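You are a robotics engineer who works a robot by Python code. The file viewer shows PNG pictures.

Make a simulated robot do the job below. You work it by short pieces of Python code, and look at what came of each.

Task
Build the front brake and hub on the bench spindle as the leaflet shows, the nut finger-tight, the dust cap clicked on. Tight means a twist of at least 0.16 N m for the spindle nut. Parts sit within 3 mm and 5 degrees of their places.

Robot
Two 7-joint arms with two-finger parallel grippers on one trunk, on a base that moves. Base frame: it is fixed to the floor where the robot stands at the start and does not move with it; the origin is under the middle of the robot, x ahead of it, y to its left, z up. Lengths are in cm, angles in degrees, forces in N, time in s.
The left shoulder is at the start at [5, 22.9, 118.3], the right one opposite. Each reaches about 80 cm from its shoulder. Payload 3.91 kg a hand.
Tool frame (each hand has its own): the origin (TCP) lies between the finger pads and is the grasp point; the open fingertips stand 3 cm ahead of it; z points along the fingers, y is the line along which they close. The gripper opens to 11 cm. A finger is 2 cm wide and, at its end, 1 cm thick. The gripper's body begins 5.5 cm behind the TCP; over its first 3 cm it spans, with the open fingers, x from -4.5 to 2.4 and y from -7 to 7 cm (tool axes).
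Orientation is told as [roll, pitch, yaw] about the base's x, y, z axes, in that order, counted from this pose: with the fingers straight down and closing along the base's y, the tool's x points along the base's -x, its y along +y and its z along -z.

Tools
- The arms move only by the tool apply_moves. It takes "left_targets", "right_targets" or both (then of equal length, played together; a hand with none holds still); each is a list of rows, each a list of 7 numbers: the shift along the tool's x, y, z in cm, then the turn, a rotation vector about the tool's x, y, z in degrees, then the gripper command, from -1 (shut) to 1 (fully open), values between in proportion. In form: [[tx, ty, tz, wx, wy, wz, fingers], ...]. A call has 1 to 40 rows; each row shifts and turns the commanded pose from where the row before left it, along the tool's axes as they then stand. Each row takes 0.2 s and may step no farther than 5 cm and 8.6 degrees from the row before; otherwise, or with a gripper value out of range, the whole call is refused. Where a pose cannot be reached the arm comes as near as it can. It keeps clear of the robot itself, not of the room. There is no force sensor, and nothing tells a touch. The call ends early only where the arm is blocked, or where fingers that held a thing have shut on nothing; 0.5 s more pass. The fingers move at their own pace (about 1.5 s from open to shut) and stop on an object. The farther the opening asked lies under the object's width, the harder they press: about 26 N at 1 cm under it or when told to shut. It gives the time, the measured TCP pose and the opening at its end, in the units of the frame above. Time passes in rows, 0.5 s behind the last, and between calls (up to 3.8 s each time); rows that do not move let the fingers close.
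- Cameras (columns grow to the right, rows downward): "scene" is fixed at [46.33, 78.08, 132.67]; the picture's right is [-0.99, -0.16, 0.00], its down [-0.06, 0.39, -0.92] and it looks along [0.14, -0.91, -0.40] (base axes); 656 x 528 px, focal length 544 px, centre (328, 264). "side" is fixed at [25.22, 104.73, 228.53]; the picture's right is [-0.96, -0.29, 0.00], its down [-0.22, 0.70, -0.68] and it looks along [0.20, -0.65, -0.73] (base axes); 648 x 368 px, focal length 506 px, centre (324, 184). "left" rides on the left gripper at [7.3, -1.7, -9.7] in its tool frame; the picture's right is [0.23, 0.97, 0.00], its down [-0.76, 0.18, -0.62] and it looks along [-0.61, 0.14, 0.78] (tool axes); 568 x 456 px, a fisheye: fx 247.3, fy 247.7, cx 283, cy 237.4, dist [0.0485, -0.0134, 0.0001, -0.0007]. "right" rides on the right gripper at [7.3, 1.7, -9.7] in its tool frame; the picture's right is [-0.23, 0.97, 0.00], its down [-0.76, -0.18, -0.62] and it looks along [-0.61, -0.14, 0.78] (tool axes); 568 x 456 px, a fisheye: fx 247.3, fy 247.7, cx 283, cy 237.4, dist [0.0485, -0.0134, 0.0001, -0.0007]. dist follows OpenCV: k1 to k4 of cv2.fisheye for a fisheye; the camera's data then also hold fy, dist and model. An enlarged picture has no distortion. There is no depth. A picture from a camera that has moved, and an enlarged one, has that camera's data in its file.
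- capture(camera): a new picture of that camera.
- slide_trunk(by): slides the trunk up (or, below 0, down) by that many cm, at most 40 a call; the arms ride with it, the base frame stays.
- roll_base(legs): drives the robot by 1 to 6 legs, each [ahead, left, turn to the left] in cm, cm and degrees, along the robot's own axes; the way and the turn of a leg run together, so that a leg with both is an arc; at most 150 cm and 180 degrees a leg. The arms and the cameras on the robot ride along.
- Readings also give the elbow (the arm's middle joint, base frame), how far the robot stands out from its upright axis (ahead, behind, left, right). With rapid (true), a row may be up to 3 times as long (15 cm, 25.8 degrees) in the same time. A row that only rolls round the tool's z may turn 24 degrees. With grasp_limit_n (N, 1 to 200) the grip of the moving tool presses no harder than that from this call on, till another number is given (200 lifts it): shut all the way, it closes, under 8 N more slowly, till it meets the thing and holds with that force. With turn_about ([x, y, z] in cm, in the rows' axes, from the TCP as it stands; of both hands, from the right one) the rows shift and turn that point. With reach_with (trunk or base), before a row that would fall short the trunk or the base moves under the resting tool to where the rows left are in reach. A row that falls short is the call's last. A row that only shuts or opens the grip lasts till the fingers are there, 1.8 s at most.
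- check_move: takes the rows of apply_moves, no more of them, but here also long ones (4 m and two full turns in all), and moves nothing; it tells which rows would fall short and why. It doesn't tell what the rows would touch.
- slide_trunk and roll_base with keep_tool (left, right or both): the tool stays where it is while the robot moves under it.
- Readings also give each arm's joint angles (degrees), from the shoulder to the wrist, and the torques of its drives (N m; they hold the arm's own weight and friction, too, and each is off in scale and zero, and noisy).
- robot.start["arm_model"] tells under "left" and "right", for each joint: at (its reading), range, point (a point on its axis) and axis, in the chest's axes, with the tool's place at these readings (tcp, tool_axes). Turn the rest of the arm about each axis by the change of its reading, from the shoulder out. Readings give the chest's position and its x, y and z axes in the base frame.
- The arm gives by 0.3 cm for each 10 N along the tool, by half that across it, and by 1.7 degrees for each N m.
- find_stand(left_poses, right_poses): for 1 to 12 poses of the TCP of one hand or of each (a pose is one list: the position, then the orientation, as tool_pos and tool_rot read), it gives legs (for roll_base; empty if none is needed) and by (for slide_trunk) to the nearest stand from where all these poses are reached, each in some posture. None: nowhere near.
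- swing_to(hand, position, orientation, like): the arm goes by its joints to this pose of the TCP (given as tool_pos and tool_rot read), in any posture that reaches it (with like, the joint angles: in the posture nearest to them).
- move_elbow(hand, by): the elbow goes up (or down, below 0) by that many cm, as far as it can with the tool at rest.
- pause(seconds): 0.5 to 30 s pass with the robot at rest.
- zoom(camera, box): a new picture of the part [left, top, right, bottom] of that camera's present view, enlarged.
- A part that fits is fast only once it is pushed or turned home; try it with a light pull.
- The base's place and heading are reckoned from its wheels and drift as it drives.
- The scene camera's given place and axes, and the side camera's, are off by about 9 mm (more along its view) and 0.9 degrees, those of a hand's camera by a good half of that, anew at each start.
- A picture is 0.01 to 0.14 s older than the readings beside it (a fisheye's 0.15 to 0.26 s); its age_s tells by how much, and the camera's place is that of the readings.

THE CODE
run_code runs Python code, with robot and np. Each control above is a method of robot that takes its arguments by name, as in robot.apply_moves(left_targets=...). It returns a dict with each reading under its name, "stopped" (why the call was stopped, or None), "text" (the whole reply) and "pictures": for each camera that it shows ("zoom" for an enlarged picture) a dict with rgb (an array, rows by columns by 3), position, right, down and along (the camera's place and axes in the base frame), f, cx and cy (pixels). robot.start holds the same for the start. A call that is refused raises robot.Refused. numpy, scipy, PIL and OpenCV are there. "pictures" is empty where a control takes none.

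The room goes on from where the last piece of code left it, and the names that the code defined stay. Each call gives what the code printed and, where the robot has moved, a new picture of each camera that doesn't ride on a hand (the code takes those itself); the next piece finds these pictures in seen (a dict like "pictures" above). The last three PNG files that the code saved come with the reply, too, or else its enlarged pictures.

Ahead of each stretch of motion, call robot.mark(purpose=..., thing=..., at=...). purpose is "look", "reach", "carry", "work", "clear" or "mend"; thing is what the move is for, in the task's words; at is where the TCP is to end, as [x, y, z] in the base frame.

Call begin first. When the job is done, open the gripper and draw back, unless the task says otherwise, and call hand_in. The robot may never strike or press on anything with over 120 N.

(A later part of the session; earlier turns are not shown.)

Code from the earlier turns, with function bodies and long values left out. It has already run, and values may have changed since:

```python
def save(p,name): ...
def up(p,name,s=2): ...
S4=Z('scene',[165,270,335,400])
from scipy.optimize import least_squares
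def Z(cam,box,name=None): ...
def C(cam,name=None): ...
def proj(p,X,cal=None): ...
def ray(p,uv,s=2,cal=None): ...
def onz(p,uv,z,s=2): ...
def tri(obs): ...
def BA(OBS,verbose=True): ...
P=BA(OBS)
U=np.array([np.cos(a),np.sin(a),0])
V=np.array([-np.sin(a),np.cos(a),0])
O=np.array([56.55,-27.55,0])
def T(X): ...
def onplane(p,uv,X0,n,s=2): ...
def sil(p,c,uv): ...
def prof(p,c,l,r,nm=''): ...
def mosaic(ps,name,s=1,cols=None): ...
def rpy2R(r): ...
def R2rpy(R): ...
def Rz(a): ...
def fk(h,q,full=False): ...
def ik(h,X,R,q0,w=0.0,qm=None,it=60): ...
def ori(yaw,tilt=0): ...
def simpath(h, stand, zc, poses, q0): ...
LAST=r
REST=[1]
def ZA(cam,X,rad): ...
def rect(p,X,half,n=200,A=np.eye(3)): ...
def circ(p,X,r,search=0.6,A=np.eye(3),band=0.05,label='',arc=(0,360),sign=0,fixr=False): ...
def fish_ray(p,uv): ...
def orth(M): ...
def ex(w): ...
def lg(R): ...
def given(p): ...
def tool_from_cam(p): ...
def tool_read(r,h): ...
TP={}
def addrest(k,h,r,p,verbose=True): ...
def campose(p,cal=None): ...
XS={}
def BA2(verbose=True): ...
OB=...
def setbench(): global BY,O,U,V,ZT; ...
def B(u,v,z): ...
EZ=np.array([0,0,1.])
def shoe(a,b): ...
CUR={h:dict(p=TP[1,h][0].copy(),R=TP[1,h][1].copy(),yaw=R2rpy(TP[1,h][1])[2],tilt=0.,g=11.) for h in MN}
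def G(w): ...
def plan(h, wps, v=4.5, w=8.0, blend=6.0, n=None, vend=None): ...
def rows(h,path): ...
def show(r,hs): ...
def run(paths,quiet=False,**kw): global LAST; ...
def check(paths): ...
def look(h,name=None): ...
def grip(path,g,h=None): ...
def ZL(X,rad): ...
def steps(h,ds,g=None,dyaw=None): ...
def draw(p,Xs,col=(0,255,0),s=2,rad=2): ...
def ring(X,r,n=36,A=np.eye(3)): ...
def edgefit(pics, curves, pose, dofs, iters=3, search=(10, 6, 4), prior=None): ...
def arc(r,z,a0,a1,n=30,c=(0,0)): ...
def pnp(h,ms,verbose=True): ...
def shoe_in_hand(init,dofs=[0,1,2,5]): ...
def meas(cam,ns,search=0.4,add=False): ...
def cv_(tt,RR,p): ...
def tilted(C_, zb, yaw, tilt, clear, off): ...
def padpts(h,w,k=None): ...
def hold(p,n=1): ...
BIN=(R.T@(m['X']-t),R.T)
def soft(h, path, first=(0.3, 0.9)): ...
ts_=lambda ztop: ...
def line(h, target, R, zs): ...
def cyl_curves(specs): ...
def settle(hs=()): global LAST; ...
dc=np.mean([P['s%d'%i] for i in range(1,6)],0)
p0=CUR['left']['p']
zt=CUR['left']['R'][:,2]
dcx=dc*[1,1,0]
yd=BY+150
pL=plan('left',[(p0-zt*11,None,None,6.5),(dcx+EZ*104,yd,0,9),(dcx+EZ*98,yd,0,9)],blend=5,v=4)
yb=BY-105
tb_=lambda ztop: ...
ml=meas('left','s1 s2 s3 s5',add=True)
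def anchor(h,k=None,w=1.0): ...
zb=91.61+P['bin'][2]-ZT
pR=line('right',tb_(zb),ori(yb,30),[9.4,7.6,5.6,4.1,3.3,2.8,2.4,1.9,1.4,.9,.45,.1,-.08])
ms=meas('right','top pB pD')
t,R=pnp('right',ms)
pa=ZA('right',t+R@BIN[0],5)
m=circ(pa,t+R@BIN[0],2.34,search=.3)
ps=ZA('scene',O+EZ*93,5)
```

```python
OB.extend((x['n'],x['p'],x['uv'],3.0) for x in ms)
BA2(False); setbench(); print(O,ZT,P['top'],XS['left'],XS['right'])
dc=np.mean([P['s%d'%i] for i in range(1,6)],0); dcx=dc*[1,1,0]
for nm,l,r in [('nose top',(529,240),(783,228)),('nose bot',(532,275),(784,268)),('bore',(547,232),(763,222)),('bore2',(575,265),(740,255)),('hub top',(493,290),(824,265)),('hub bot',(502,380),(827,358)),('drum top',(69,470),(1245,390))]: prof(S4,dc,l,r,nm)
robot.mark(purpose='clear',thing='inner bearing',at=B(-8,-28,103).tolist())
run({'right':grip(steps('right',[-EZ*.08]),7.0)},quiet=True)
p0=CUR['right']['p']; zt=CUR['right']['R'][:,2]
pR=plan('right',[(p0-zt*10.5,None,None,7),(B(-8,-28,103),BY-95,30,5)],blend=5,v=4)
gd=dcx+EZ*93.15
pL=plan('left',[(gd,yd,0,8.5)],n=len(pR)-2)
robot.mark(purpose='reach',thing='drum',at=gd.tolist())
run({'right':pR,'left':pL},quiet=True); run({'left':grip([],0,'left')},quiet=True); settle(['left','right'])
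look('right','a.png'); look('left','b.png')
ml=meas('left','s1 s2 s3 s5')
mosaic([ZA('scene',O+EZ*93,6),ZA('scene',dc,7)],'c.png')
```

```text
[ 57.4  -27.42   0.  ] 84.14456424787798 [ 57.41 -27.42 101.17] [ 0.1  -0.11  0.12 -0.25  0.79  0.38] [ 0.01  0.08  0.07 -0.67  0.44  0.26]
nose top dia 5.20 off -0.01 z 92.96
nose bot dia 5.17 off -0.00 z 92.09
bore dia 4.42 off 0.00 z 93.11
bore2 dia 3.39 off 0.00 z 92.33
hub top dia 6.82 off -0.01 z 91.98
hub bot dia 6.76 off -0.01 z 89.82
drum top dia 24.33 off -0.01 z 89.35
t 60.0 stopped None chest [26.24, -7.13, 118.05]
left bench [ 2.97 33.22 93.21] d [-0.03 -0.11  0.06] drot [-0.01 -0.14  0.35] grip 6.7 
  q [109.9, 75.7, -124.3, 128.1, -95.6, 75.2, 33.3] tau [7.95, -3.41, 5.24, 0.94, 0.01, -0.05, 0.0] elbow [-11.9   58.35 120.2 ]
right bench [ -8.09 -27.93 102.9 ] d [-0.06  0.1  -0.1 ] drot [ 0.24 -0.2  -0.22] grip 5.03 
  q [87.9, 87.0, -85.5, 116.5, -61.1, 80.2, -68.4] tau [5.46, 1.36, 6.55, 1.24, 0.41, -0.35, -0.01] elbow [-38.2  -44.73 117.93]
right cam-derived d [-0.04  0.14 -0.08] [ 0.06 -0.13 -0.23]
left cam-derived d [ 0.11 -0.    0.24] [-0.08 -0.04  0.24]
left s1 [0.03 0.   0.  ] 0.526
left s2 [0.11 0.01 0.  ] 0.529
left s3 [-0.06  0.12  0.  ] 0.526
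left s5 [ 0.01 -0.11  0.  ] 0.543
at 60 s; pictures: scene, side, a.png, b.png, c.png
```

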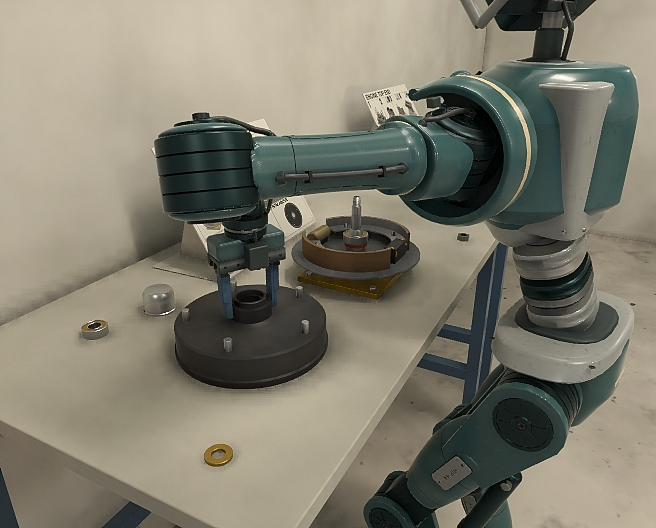

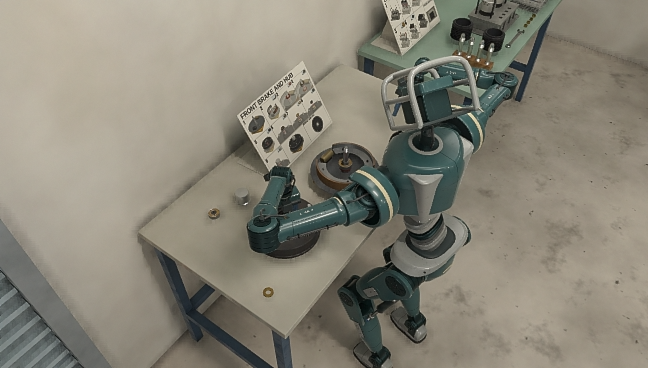

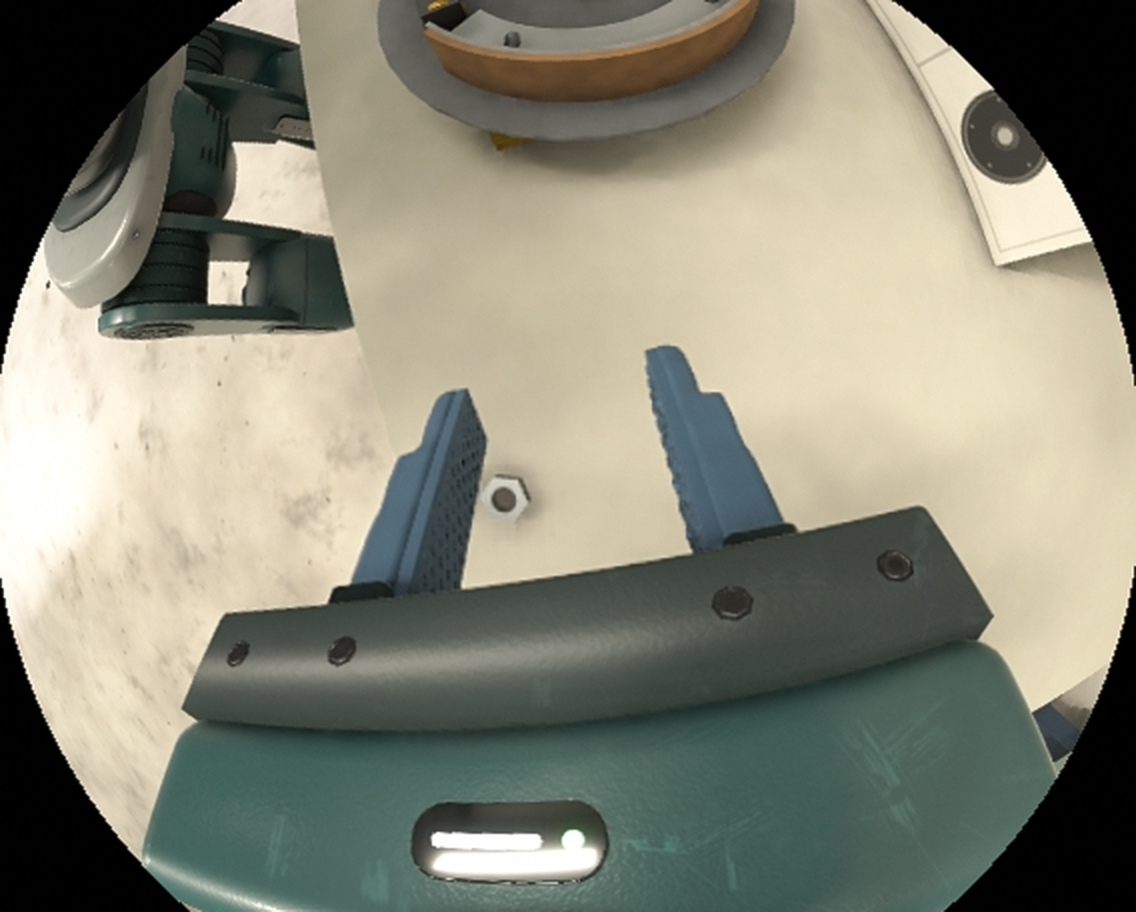

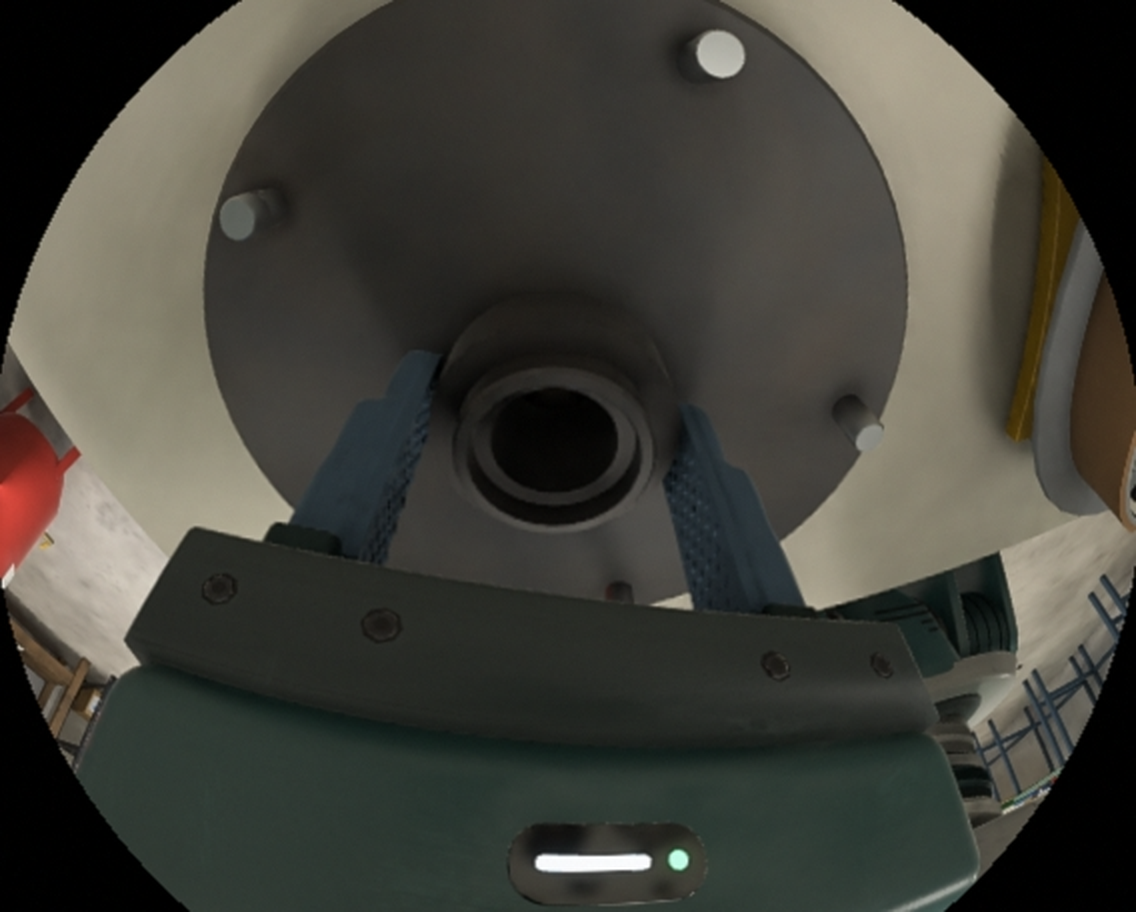

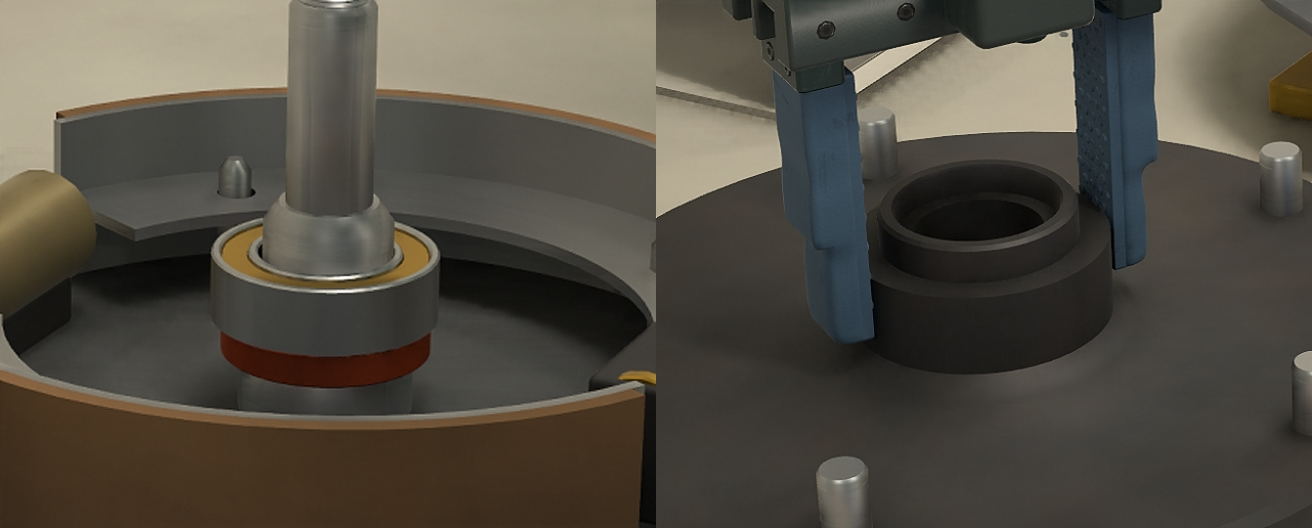

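```python
ps=ZA('scene',O+EZ*93,4)
print('bearing',T(edgefit([ps],cyl_curves([(2.6,-1.45,'near'),('side',2.6,-1.2,-.2)]),(O+EZ*93.1,np.eye(3)),[0,2],search=(8,4,3))[0]))
print('seal',T(edgefit([ps],cyl_curves([(2.4,-.73,'near'),('side',2.4,-.6,-.3)]),(O+EZ*91.6,np.eye(3)),[0,2],search=(8,4,3))[0]))
STUD={n:P[n]-(dcx+EZ*ZT) for n in('s1','s2','s3','s4','s5')}
def drum_in_hand(I,names=('s1','s2','s5')):
    t,R=TP[REST[0],'left']; td,Rd=t+R@I[0],R@I[1]; obs=[]
    for n,l,rr in [(n,STUD[n],.53) for n in names]+[('bore',np.array([0,0,92.33-ZT]),1.7)]:
        X=td+Rd@l; m=circ(ZA('left',X,rr+1.2),X,rr,search=.5,A=Rd,label=n); obs.append((l,m))
    def res(x): return np.concatenate([(proj(m['p'],td+x[:3]+ex(x[3:])@Rd@l)*2-m['uv'])/3 for l,m in obs])
    s=least_squares(res,np.zeros(6)); td,Rd=td+s.x[:3],ex(s.x[3:])@Rd
    print('drum change',s.x,'res',s.fun,'\n bottom',T(td),'rot',lg(Rd),'hub in tool',R.T@(td+Rd@[0,0,7]-t))
    return (R.T@(td-t),R.T@Rd),[m['vis'] for l,m in obs]
t,R=TP[REST[0],'left']; DR0,v0=drum_in_hand((R.T@(dcx+EZ*ZT-t),R.T))
robot.mark(purpose='carry',thing='drum',at=(O+EZ*98.9).tolist())
r=run({'left':steps('left',[EZ*.25,EZ*.5,EZ*.7,EZ*.6,EZ*.3])},quiet=True); settle(['left']); look('left')
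DR,v1=drum_in_hand(DR0)
mosaic(v0+v1,'a.png',1,4); up(ZA('scene',dc-EZ*2,14),'b.png',1)
```

```text
edgefit [0.05 0.   0.06 0.   0.   0.  ] n 42 med 0.06
bearing [ 0.05  0.02 93.16]
edgefit [0.01 0.   0.01 0.   0.   0.  ] n 43 med 0.25
seal [ 0.01  0.   91.61]
drum change [ 0.03 -0.03 -0.1  -0.09  0.03 -0.06] res [ 0.16  0.06  0.06 -0.29  0.18 -0.14 -0.49  0.52] 
 bottom [ 3.01 33.31 84.05] rot [-0.09  0.03 -0.06] hub in tool [-0.03 -0.02  2.25]
time: 62.4
left_tool_pos: [70.84, 3.11, 95.8]
left_tool_rot: [-0.4, 0.0, 130.6]
left_grip_width: 5.08
left_joint angles: [112.4, 76.2, -121.6, 128.8, -92.4, 79.4, 31.6]
left_joint torques: [7.35, -4.28, 5.32, 0.25, 0.06, -0.2, 0.42]
left_elbow: [64.53, 31.71, 120.79]
right_tool_pos: [40.86, -51.38, 102.91]
right_tool_rot: [0.1, 30.3, -113.6]
right_grip_width: 5.03
right_joint angles: [87.9, 87.1, -85.5, 116.5, -61.1, 80.3, -68.5]
right_joint torques: [5.82, 1.18, 6.54, 1.28, 0.41, -0.34, 0.02]
right_elbow: [6.76, -58.05, 118.18]
left joints allow a turn about the tool's z of: [200.0, -140.0]
trunk travel left (down, up): [-40.1, 10.2]
robot x, y, heading: [25.93, -6.89, -29.6]
stands out: [43.7, 29.5, 59.3, 59.8]
chest position: [26.24, -7.13, 118.05]
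chest axes: [[0.869, -0.4949, 0.0], [0.4949, 0.869, -0.0001], [0.0, 0.0001, 1.0]]
stopped in row 5 (left hand): the held thing left the tool; the commanded pose is now the measured one
t 62.4 stopped stopped in row 5 (left hand): the held thing left the tool; the commanded pose is now the measured one chest [26.24, -7.13, 118.05]
left bench [ 3.09 33.21 95.8 ] d [ 0.08 -0.15  0.3 ] drot [ 0.26 -0.3  -0.95] grip 5.08 
  q [112.4, 76.2, -121.6, 128.8, -92.4, 79.4, 31.6] tau [7.35, -4.28, 5.32, 0.25, 0.06, -0.2, 0.42] elbow [-11.94  58.35 120.79]
Traceback (most recent call last):
  File "code52", line 15, in <module>
    r=run({'left':steps('left',[EZ*.25,EZ*.5,EZ*.7,EZ*.6,EZ*.3])},quiet=True); settle(['left']); look('left')
  File "code18", line 54, in run
    if r['stopped']: print(r['text']); show(r,paths); raise RuntimeError('stopped')
                                                      ^^^^^^^^^^^^^^^^^^^^^^^^^^^^^
RuntimeError: stopped
at 62 s; pictures: scene, side, 293_zoom.png, 294_zoom.png, 295_zoom.png
```

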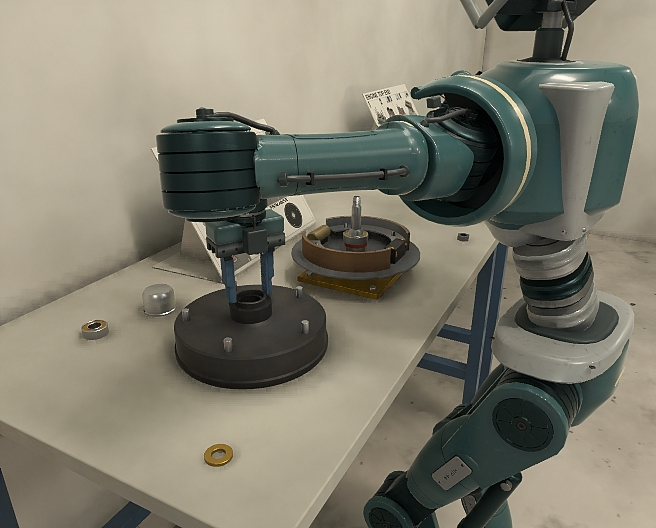

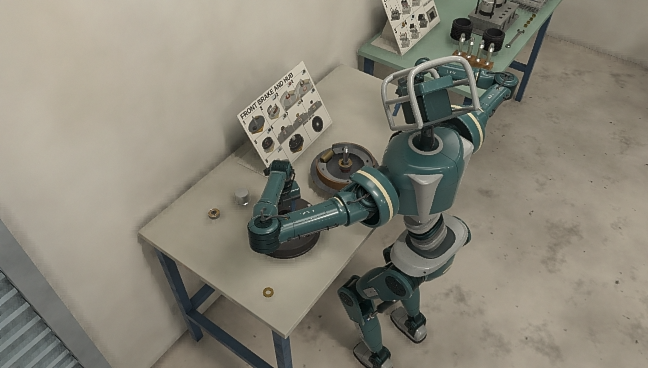

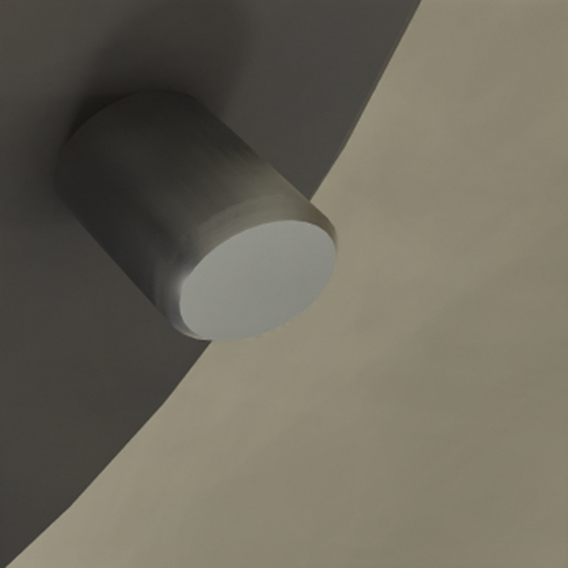

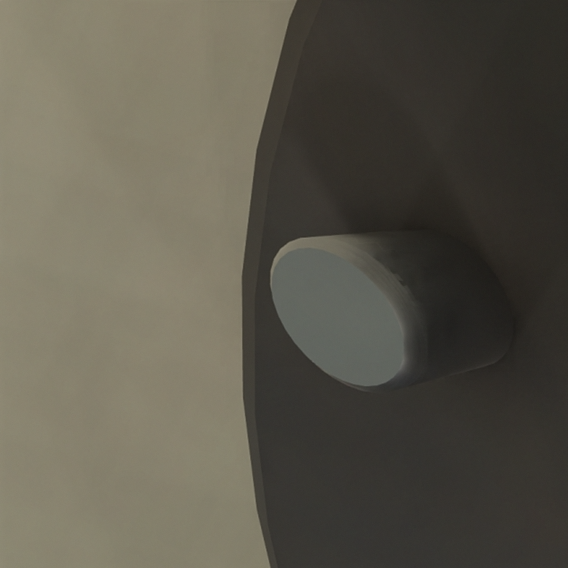

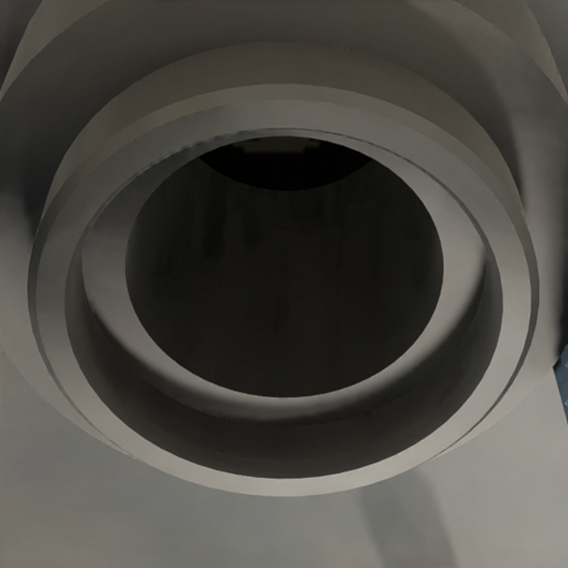

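```python
look('left','a.png'); t,R=TP[REST[0],'left']
for n in('s2','s3','s4','s5'):
    m=circ(ZA('scene',P[n],6),P[n],.533,search=.4,band=.08); print(n,m['X']-P[n])
ml=meas('left','s1 s2 s5')
up(ZA('scene',dc,7),'b.png'); up(ZA('scene',dc-EZ*3,14),'c.png')
```

```text
left cam-derived d [-0.04 -0.09  0.35] [ 0.28 -0.15 -0.97]
s2 [-0.03  0.05  0.  ]
s3 [-0.    0.05  0.  ]
s4 [0.01 0.02 0.  ]
s5 [0.   0.01 0.  ]
left s1 [-0.06  0.02  0.  ] 0.529
left s2 [-0.04  0.03  0.  ] 0.529
left s5 [-0.06 -0.03  0.  ] 0.541
at 62 s; pictures: a.png, b.png, c.png
```

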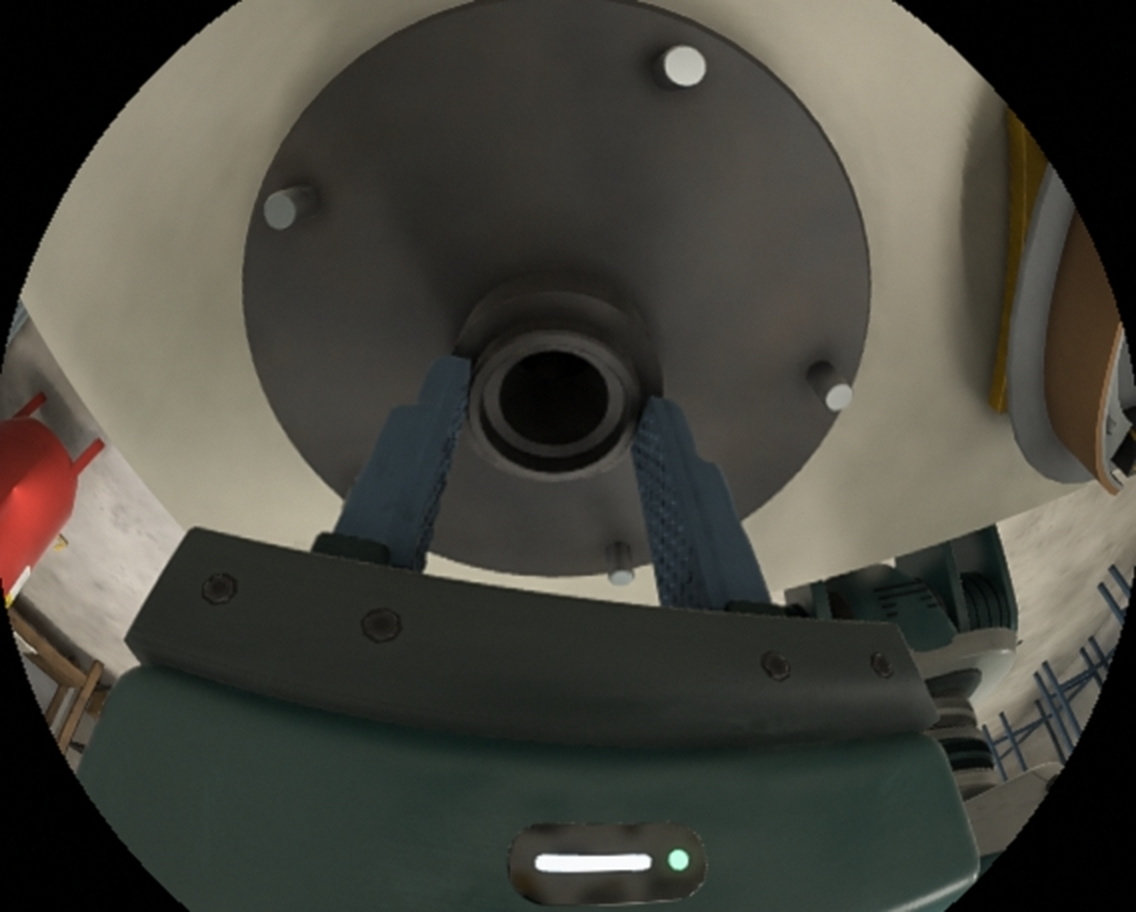

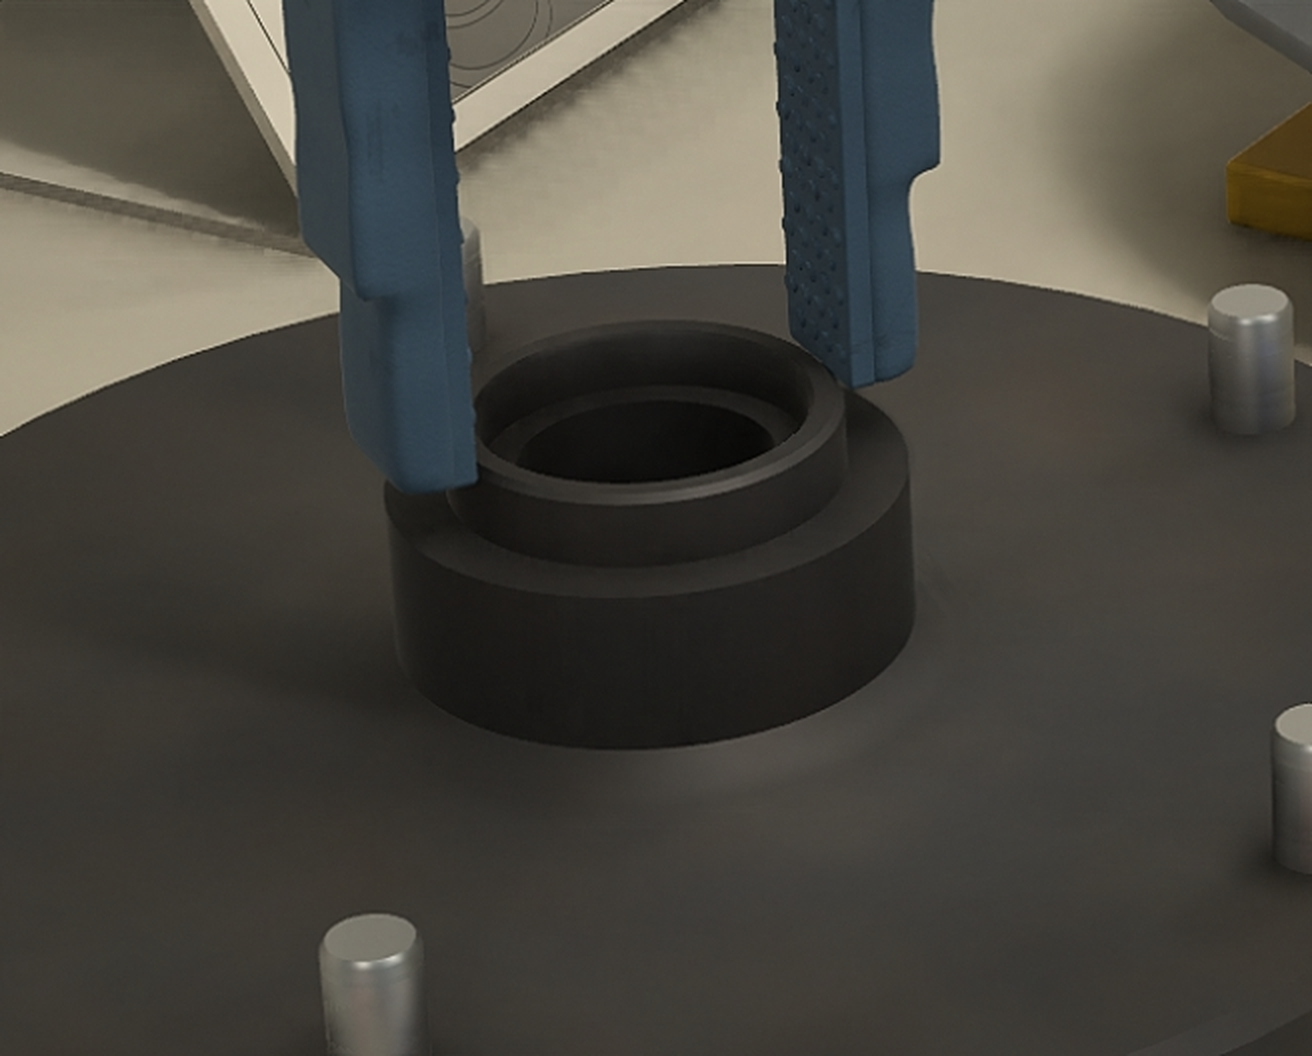

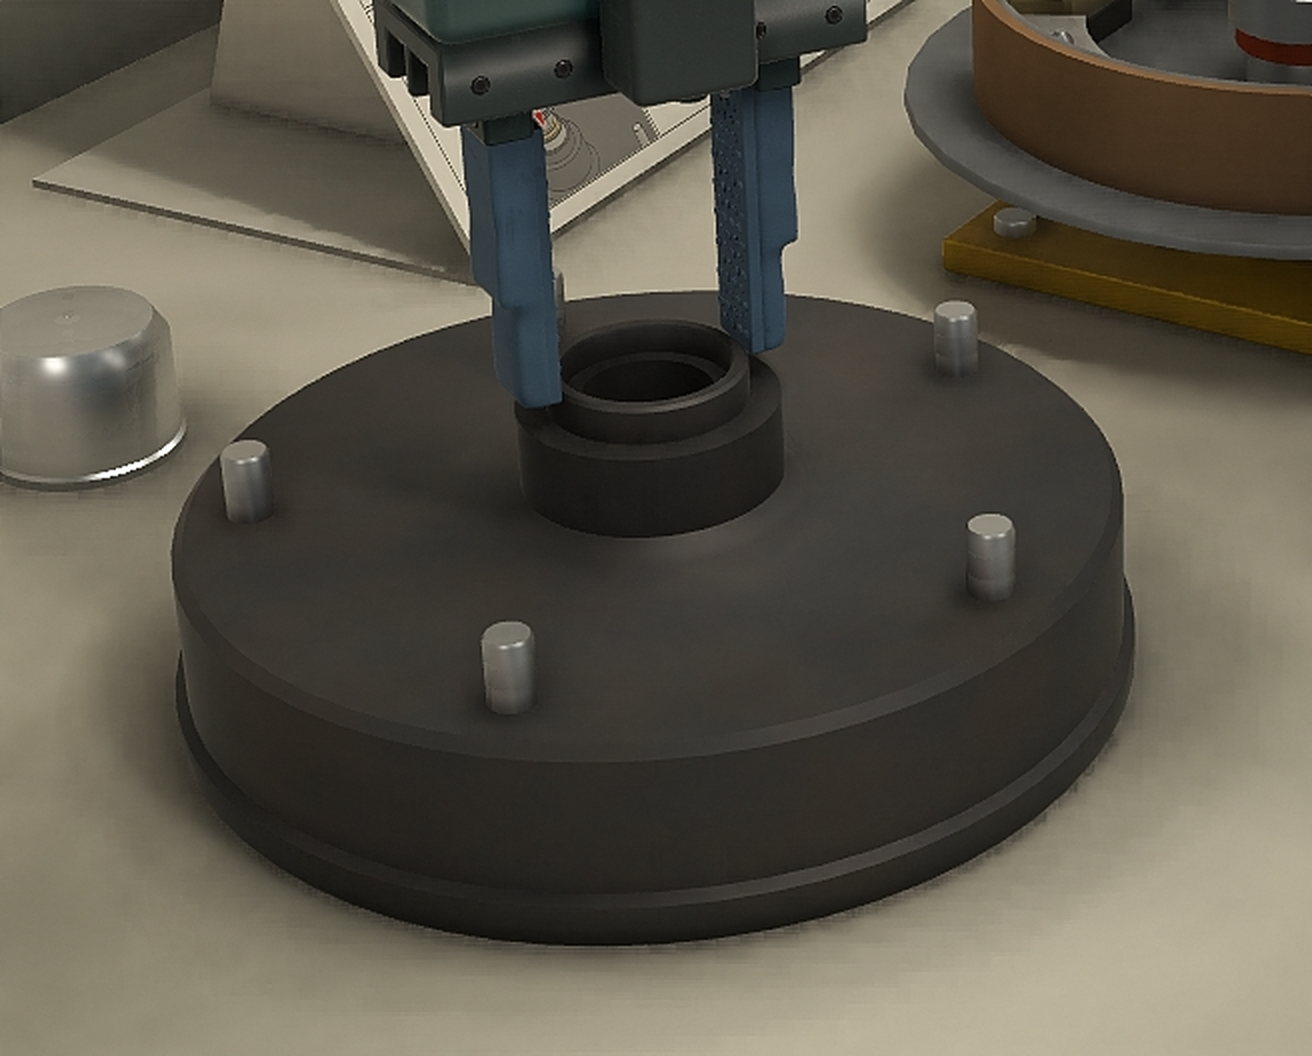

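```python
pnp('left',ml); anchor('left'); CUR['left']['yaw']=R2rpy(CUR['left']['R'])[2]
def wrench(h,r,r0):
    x,R,pts,ax=fk(h,r[h+'_joint angles'],True); J=np.cross(ax,(x-pts)/100)
    dt=np.array(r[h+'_joint torques'])-np.array(r0[h+'_joint torques']); w=1/np.array([.6,.6,.4,.5,.15,.15,.05])
    return Rz(-29.6)@np.linalg.lstsq(J*w[:,None],dt*w,rcond=None)[0]
gd=dcx+EZ*92.98+[0,0.03,0]
robot.mark(purpose='mend',thing='drum',at=gd.tolist())
run({'left':grip([],8.3,'left')},quiet=True)
pL=plan('left',[(gd,yd,0,8.3)],v=1.5)
run({'left':grip(hold(pL),0)},quiet=True); settle(['left']); r0=LAST; look('left')
t,R=TP[REST[0],'left']; DR0,v0=drum_in_hand((R.T@(dcx+EZ*ZT-t),R.T))
r=run({'left':steps('left',[EZ*.15,EZ*.2,EZ*.15])}); print(wrench('left',r,r0)); settle(['left']); print(wrench('left',LAST,r0)); look('left')
DR,v1=drum_in_hand(DR0)
mosaic(v0+v1,'a.png',1,4)
```

```text
pnp [ 0.05 -0.01  0.03  0.01 -0.02  0.06] res [ 0.02  0.02  0.26 -0.58 -0.38  0.61] | true-cmd [ 0.07 -0.14  0.36] [ 0.28 -0.24 -0.9 ]
t 65.8 stopped None chest [26.21, -7.14, 118.05]
left bench [ 2.89 33.38 92.98] d [-0.06  0.04  0.  ] drot [0.02 0.28 0.35] grip 6.74 
  q [107.9, 75.6, -123.2, 127.6, -96.0, 74.8, 33.1] tau [8.4, -2.2, 5.47, -0.38, -0.36, 0.14, -0.01] elbow [-12.04  57.95 120.18]
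left cam-derived d [ 0.03 -0.04  0.09] [-0.01  0.2   0.35]
drum change [-0.07  0.09  0.08 -0.05  0.08 -0.17] res [ 0.1   0.02  0.03 -0.21  0.14 -0.1  -0.34  0.39] 
 bottom [ 2.87 33.4  84.22] rot [-0.05  0.08 -0.17] hub in tool [-0.08 -0.02  1.8 ]
t 66.6 stopped None chest [26.21, -7.05, 118.16]
left bench [ 2.89 33.38 92.98] d [-0.06  0.04 -0.5 ] drot [0.08 0.21 0.35] grip 6.74 
  q [107.9, 75.7, -123.1, 127.9, -96.1, 75.0, 33.3] tau [11.34, -1.97, 8.05, 1.36, -0.07, 0.97, 0.05] elbow [-12.08  58.38 119.96]
[-2.91  3.85 14.79]
t 67.1 stopped None chest [26.21, -7.05, 118.18]
left bench [ 2.88 33.38 92.98] d [-0.07  0.04 -0.5 ] drot [0.08 0.21 0.35] grip 6.74 
  q [107.9, 75.7, -123.0, 127.9, -96.2, 75.0, 33.4] tau [10.95, -2.96, 7.67, 0.85, -0.02, 0.86, 0.0] elbow [-12.08  58.38 119.96]
[-2.76  3.07 12.73]
left cam-derived d [ 0.02 -0.04 -0.41] [0.04 0.14 0.39]
drum change [-0.01 -0.   -0.    0.02  0.1  -0.06] res [ 0.1  -0.03 -0.   -0.2   0.18 -0.11 -0.32  0.46] 
 bottom [ 2.86 33.41 84.22] rot [ 0.03  0.12 -0.22] hub in tool [-0.07 -0.02  1.8 ]
at 67 s; pictures: scene, side, a.png
```

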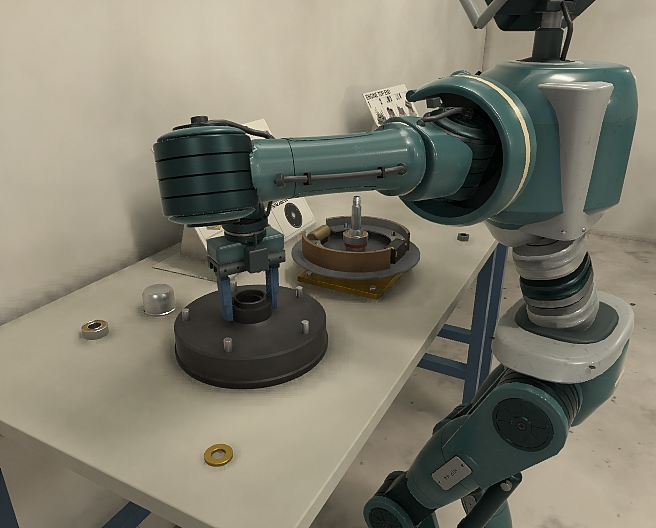

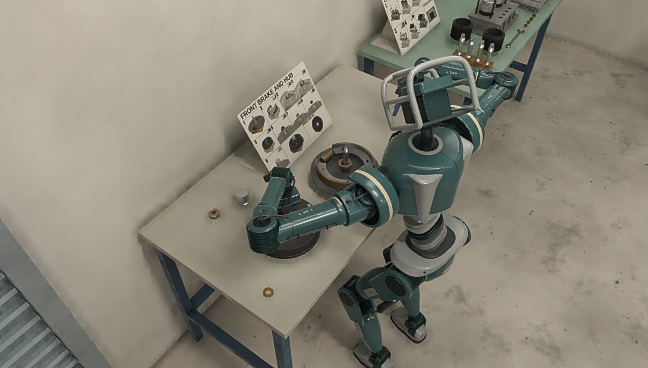

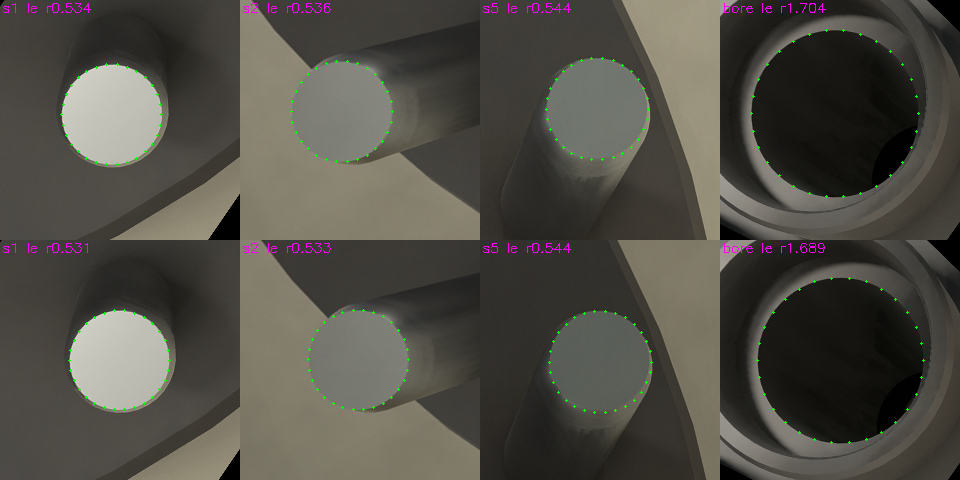

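```python
for k in range(3):
    r=run({'left':steps('left',[EZ*.15,EZ*.15])},quiet=True); print(wrench('left',r,r0)); settle(['left']); print(wrench('left',LAST,r0)); look('left')
    DRp=DR; DR,v1=drum_in_hand(DR)
    if np.linalg.norm(DR[0]-DR0[0])>0.08 or LAST['left_tool_pos'][2]>93.15: break
mosaic(v0+v1,'a.png',1,4)
```

```text
[-5.29  5.18 22.62]
t 68.1 stopped None chest [26.29, -7.02, 118.08]
left bench [ 2.87 33.38 93.02] d [-0.08  0.05 -0.76] drot [0.   0.   0.75] grip 6.74 
  q [107.9, 75.7, -122.9, 128.1, -96.2, 75.2, 33.7] tau [12.69, -3.03, 8.79, 2.23, 0.08, 1.17, 0.13] elbow [-12.08  58.38 119.96]
[-4.28  4.41 19.81]
left cam-derived d [ 0.01 -0.03 -0.67] [0.12 0.12 0.58]
drum change [ 0.   -0.02 -0.03 -0.12  0.03 -0.14] res [ 0.12  0.05  0.05 -0.21  0.13 -0.1  -0.36  0.36] 
 bottom [ 2.88 33.4  84.24] rot [-0.09  0.04 -0.06] hub in tool [-0.06 -0.02  1.83]
[-5.1   6.46 26.06]
t 69.3 stopped None chest [26.33, -7.03, 118.07]
left bench [ 2.91 33.45 93.05] d [-0.02  0.1  -1.03] drot [0.15 0.13 0.75] grip 6.67 
  q [108.1, 75.9, -122.7, 128.3, -96.2, 75.5, 34.0] tau [14.3, -3.15, 9.96, 2.35, 0.24, 1.82, -0.27] elbow [-12.27  58.54 119.83]
[-5.6   7.54 27.6 ]
left cam-derived d [ 0.02 -0.04 -0.97] [0.04 0.04 0.93]
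drum change [ 0.03 -0.02 -0.12  0.06 -0.02 -0.22] res [ 0.03 -0.12 -0.06 -0.11  0.17 -0.08 -0.14  0.4 ] 
 bottom [ 2.93 33.42 84.13] rot [ 0.01  0.04 -0.1 ] hub in tool [-0.02 -0.02  1.95]
at 69 s; pictures: scene, side, a.png
```

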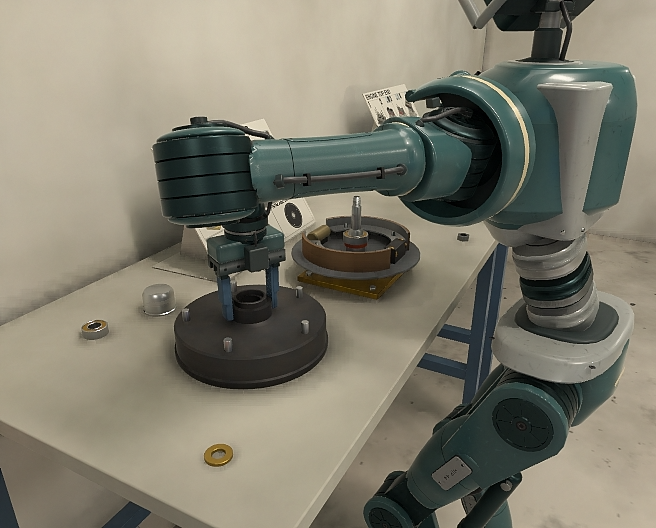

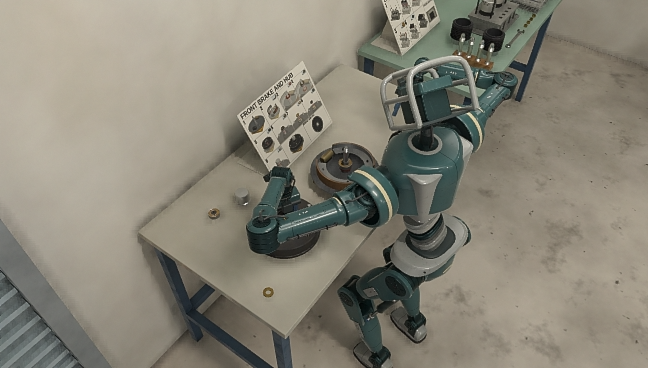

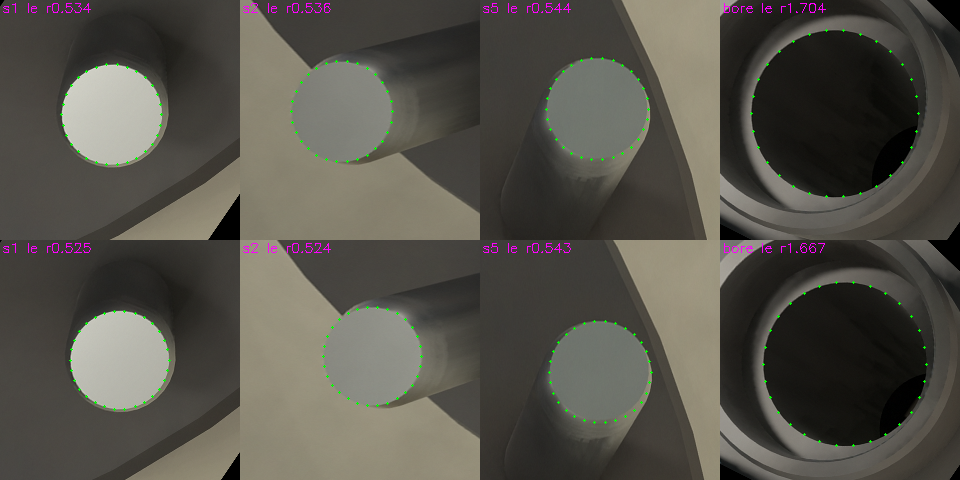

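```python
def status():
    global DR
    settle(['left']); print('F',wrench('left',LAST,r0)); look('left'); old=DR; DR,v1=drum_in_hand(DR); return DR[0][2]-old[0][2]
s=status()
if s<0.05:
    r=run({'left':steps('left',[EZ*.1,EZ*.1])},quiet=True); print(wrench('left',r,r0)); s=status()
print(s)
```

```text
t 69.8 stopped None chest [26.31, -7.02, 118.08]
left bench [ 2.91 33.48 93.2 ] d [-0.01  0.13 -0.88] drot [0.22 0.2  0.75] grip 6.7 
  q [108.1, 75.9, -122.7, 128.3, -96.0, 75.6, 33.9] tau [13.58, -2.16, 9.44, 2.17, 0.35, 0.91, -0.39] elbow [-12.27  58.54 119.83]
F [-4.99  3.33 22.14]
left cam-derived d [ 0.01 -0.02 -0.94] [0.14 0.12 0.79]
drum change [ 0.01 -0.03 -0.09 -0.07  0.   -0.07] res [ 0.12  0.02  0.03 -0.24  0.18 -0.13 -0.39  0.48] 
 bottom [ 2.93 33.43 84.13] rot [ 0.02  0.12 -0.24] hub in tool [-0.   -0.02  2.04]
0.08790688370901023
at 70 s; pictures: scene, side, 342_zoom.png, 343_zoom.png, 344_zoom.png
```

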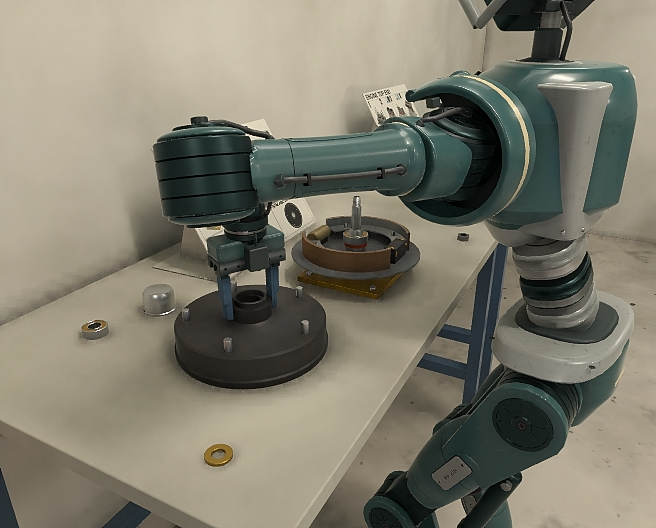

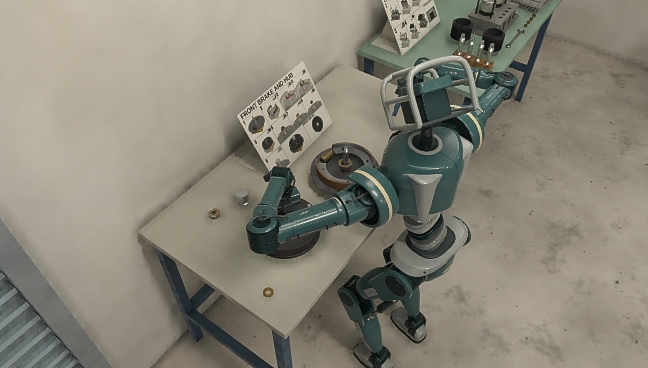

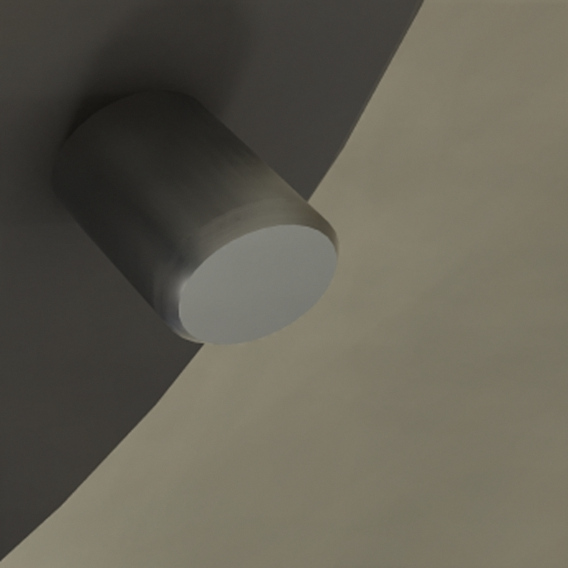

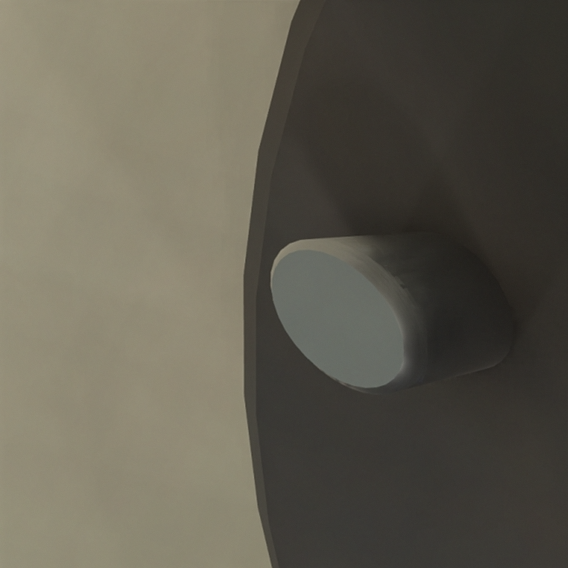

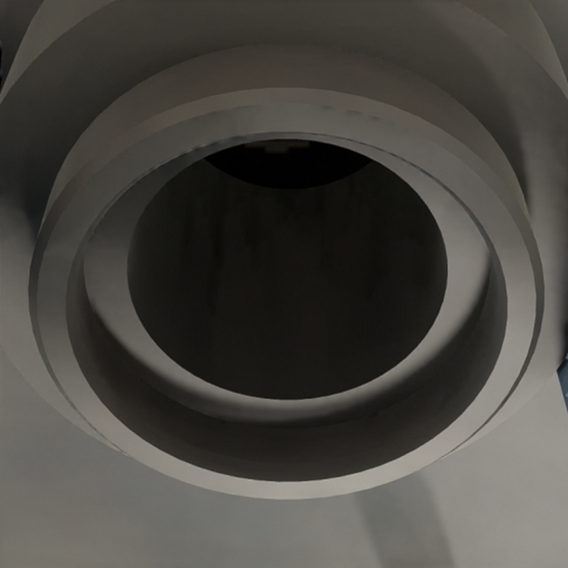

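```python
t,R=TP[REST[0],'left']; td,Rd=t+R@DR[0],R@DR[1]; dcx=td*[1,1,0]
TI=7; RW=12.15
def clamp(h,C_,ang,zb,gap):
    # TCP for hand h at the drum's wall; ang: bench direction from right to left hand; zb: drum bottom; gap>0 free, <0 squeezing
    a=BY+ang; yaw=a if h=='left' else a-180; R=ori(yaw,TI); out=Rz(a)@[1,0,0]*(1 if h=='left' else -1)
    corner=C_*[1,1,0]+out*(np.sqrt(RW**2-5.55**2)+gap)+EZ*(zb+2.4)
    return (corner-R@[1,0,3],yaw,TI,11)
A0=107
wl=clamp('left',dcx,A0,ZT,1.0); wr=clamp('right',dcx,A0,ZT,1.0); print(T(wl[0]),T(wr[0]))
def upw(w,z): return (w[0]+EZ*z,)+w[1:]
pL=plan('left',[(CUR['left']['p']+EZ*4,None,None,11),upw(wl,9),wl])
pR=plan('right',[(B(-2,-8,108),BY-85,18,11),upw(wr,17),wr])
check({'left':pL,'right':pR})
def seq(h): return [clamp(h,dcx,A0,ZT,-.8),clamp(h,dcx,A0,103,-.8),clamp(h,O,A0-35,103,-.8),clamp(h,O,A0-35,90,-.8)]
def dense(h,first,ws,m=5):
    out=[];a_=first
    for b_ in ws:
        for s in np.linspace(0,1,m+1)[1:]:
            y=a_[1]+(b_[1]-a_[1])*s; out.append(dict(p=a_[0]+(b_[0]-a_[0])*s,R=ori(y,TI),yaw=y,tilt=TI,g=11))
        a_=b_
    return out
n_=max(len(pL),len(pR))
check({'left':hold(pL,n_-len(pL))+dense('left',wl,seq('left')),'right':hold(pR,n_-len(pR))+dense('right',wr,seq('right'))})
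```

```text
[-0.92 46.02 89.4 ] [ 6.78 20.84 89.4 ]
17 every row is in reach
37 every row is in reach
at 70 s; pictures: scene, side
```

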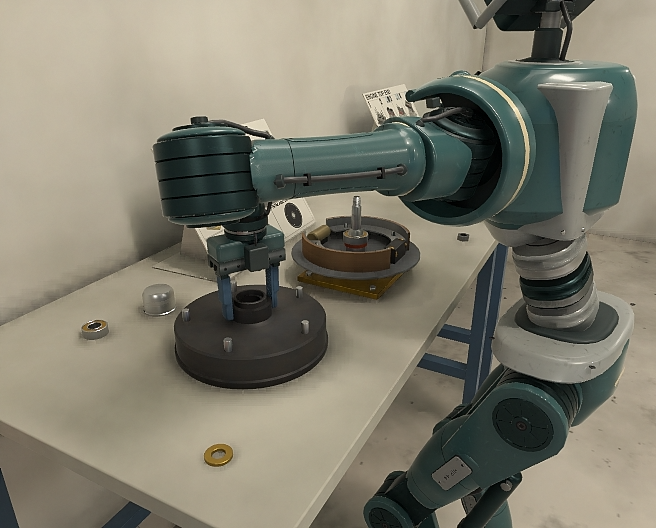

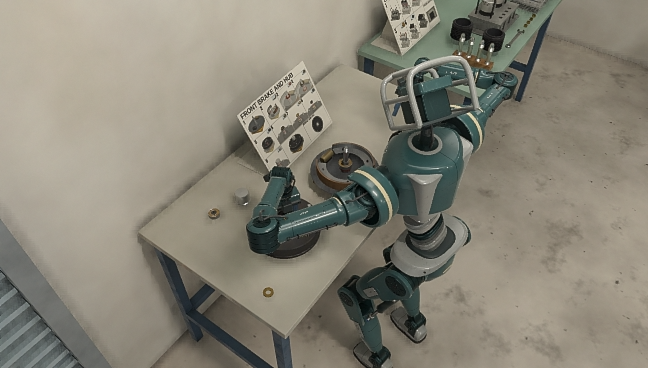

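```python
robot.mark(purpose='mend',thing='drum',at=wl[0].tolist())
run({'left':grip(steps('left',[-EZ*.45,-EZ*.4]),9)},quiet=True)
CUR['left']['R']=ex([0.05,0.2,0.35])@CUR['left']['R']
pL=plan('left',[(CUR['left']['p']+EZ*5.5,None,None,10),upw(wl,9),wl],blend=3,v=3.5)
pR=plan('right',[(B(-2,-8,108),BY-85,18,11),upw(wr,17),wr],v=4)
check({'left':pL,'right':pR})
robot.mark(purpose='reach',thing='drum',at=wl[0].tolist())
run({'left':pL,'right':pR},quiet=True); settle(['left','right']); r0=LAST
look('left','a.png'); look('right','b.png'); up(ZA('scene',dc-EZ*1,17),'c.png')
```

```text
19 every row is in reach
t 75.7 stopped None chest [26.21, -6.98, 118.09]
left bench [-1.04 46.32 89.5 ] d [-0.01  0.32  0.1 ] drot [-0.2  -0.19  0.26] grip 10.79 
  q [109.3, 108.5, -125.4, 124.4, -100.0, 74.2, -43.5] tau [2.62, -4.71, 5.4, 2.27, 0.04, -0.13, 0.03] elbow [-27.98  61.83 114.14]
right bench [ 6.85 20.93 89.26] d [ 0.1   0.06 -0.14] drot [ 0.09 -0.2  -0.29] grip 10.87 
  q [83.1, -19.1, -102.2, 59.2, -85.9, 72.6, -40.1] tau [12.08, 0.25, 6.1, 1.37, 0.03, -0.24, 0.0] elbow [ -5.24  -7.8  114.15]
left cam-derived d [0.01 0.34 0.06] [-0.08 -0.07  0.31]
right cam-derived d [ 0.06  0.1  -0.19] [ 0.07 -0.13 -0.28]
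at 76 s; pictures: scene, side, a.png, b.png, c.png
```

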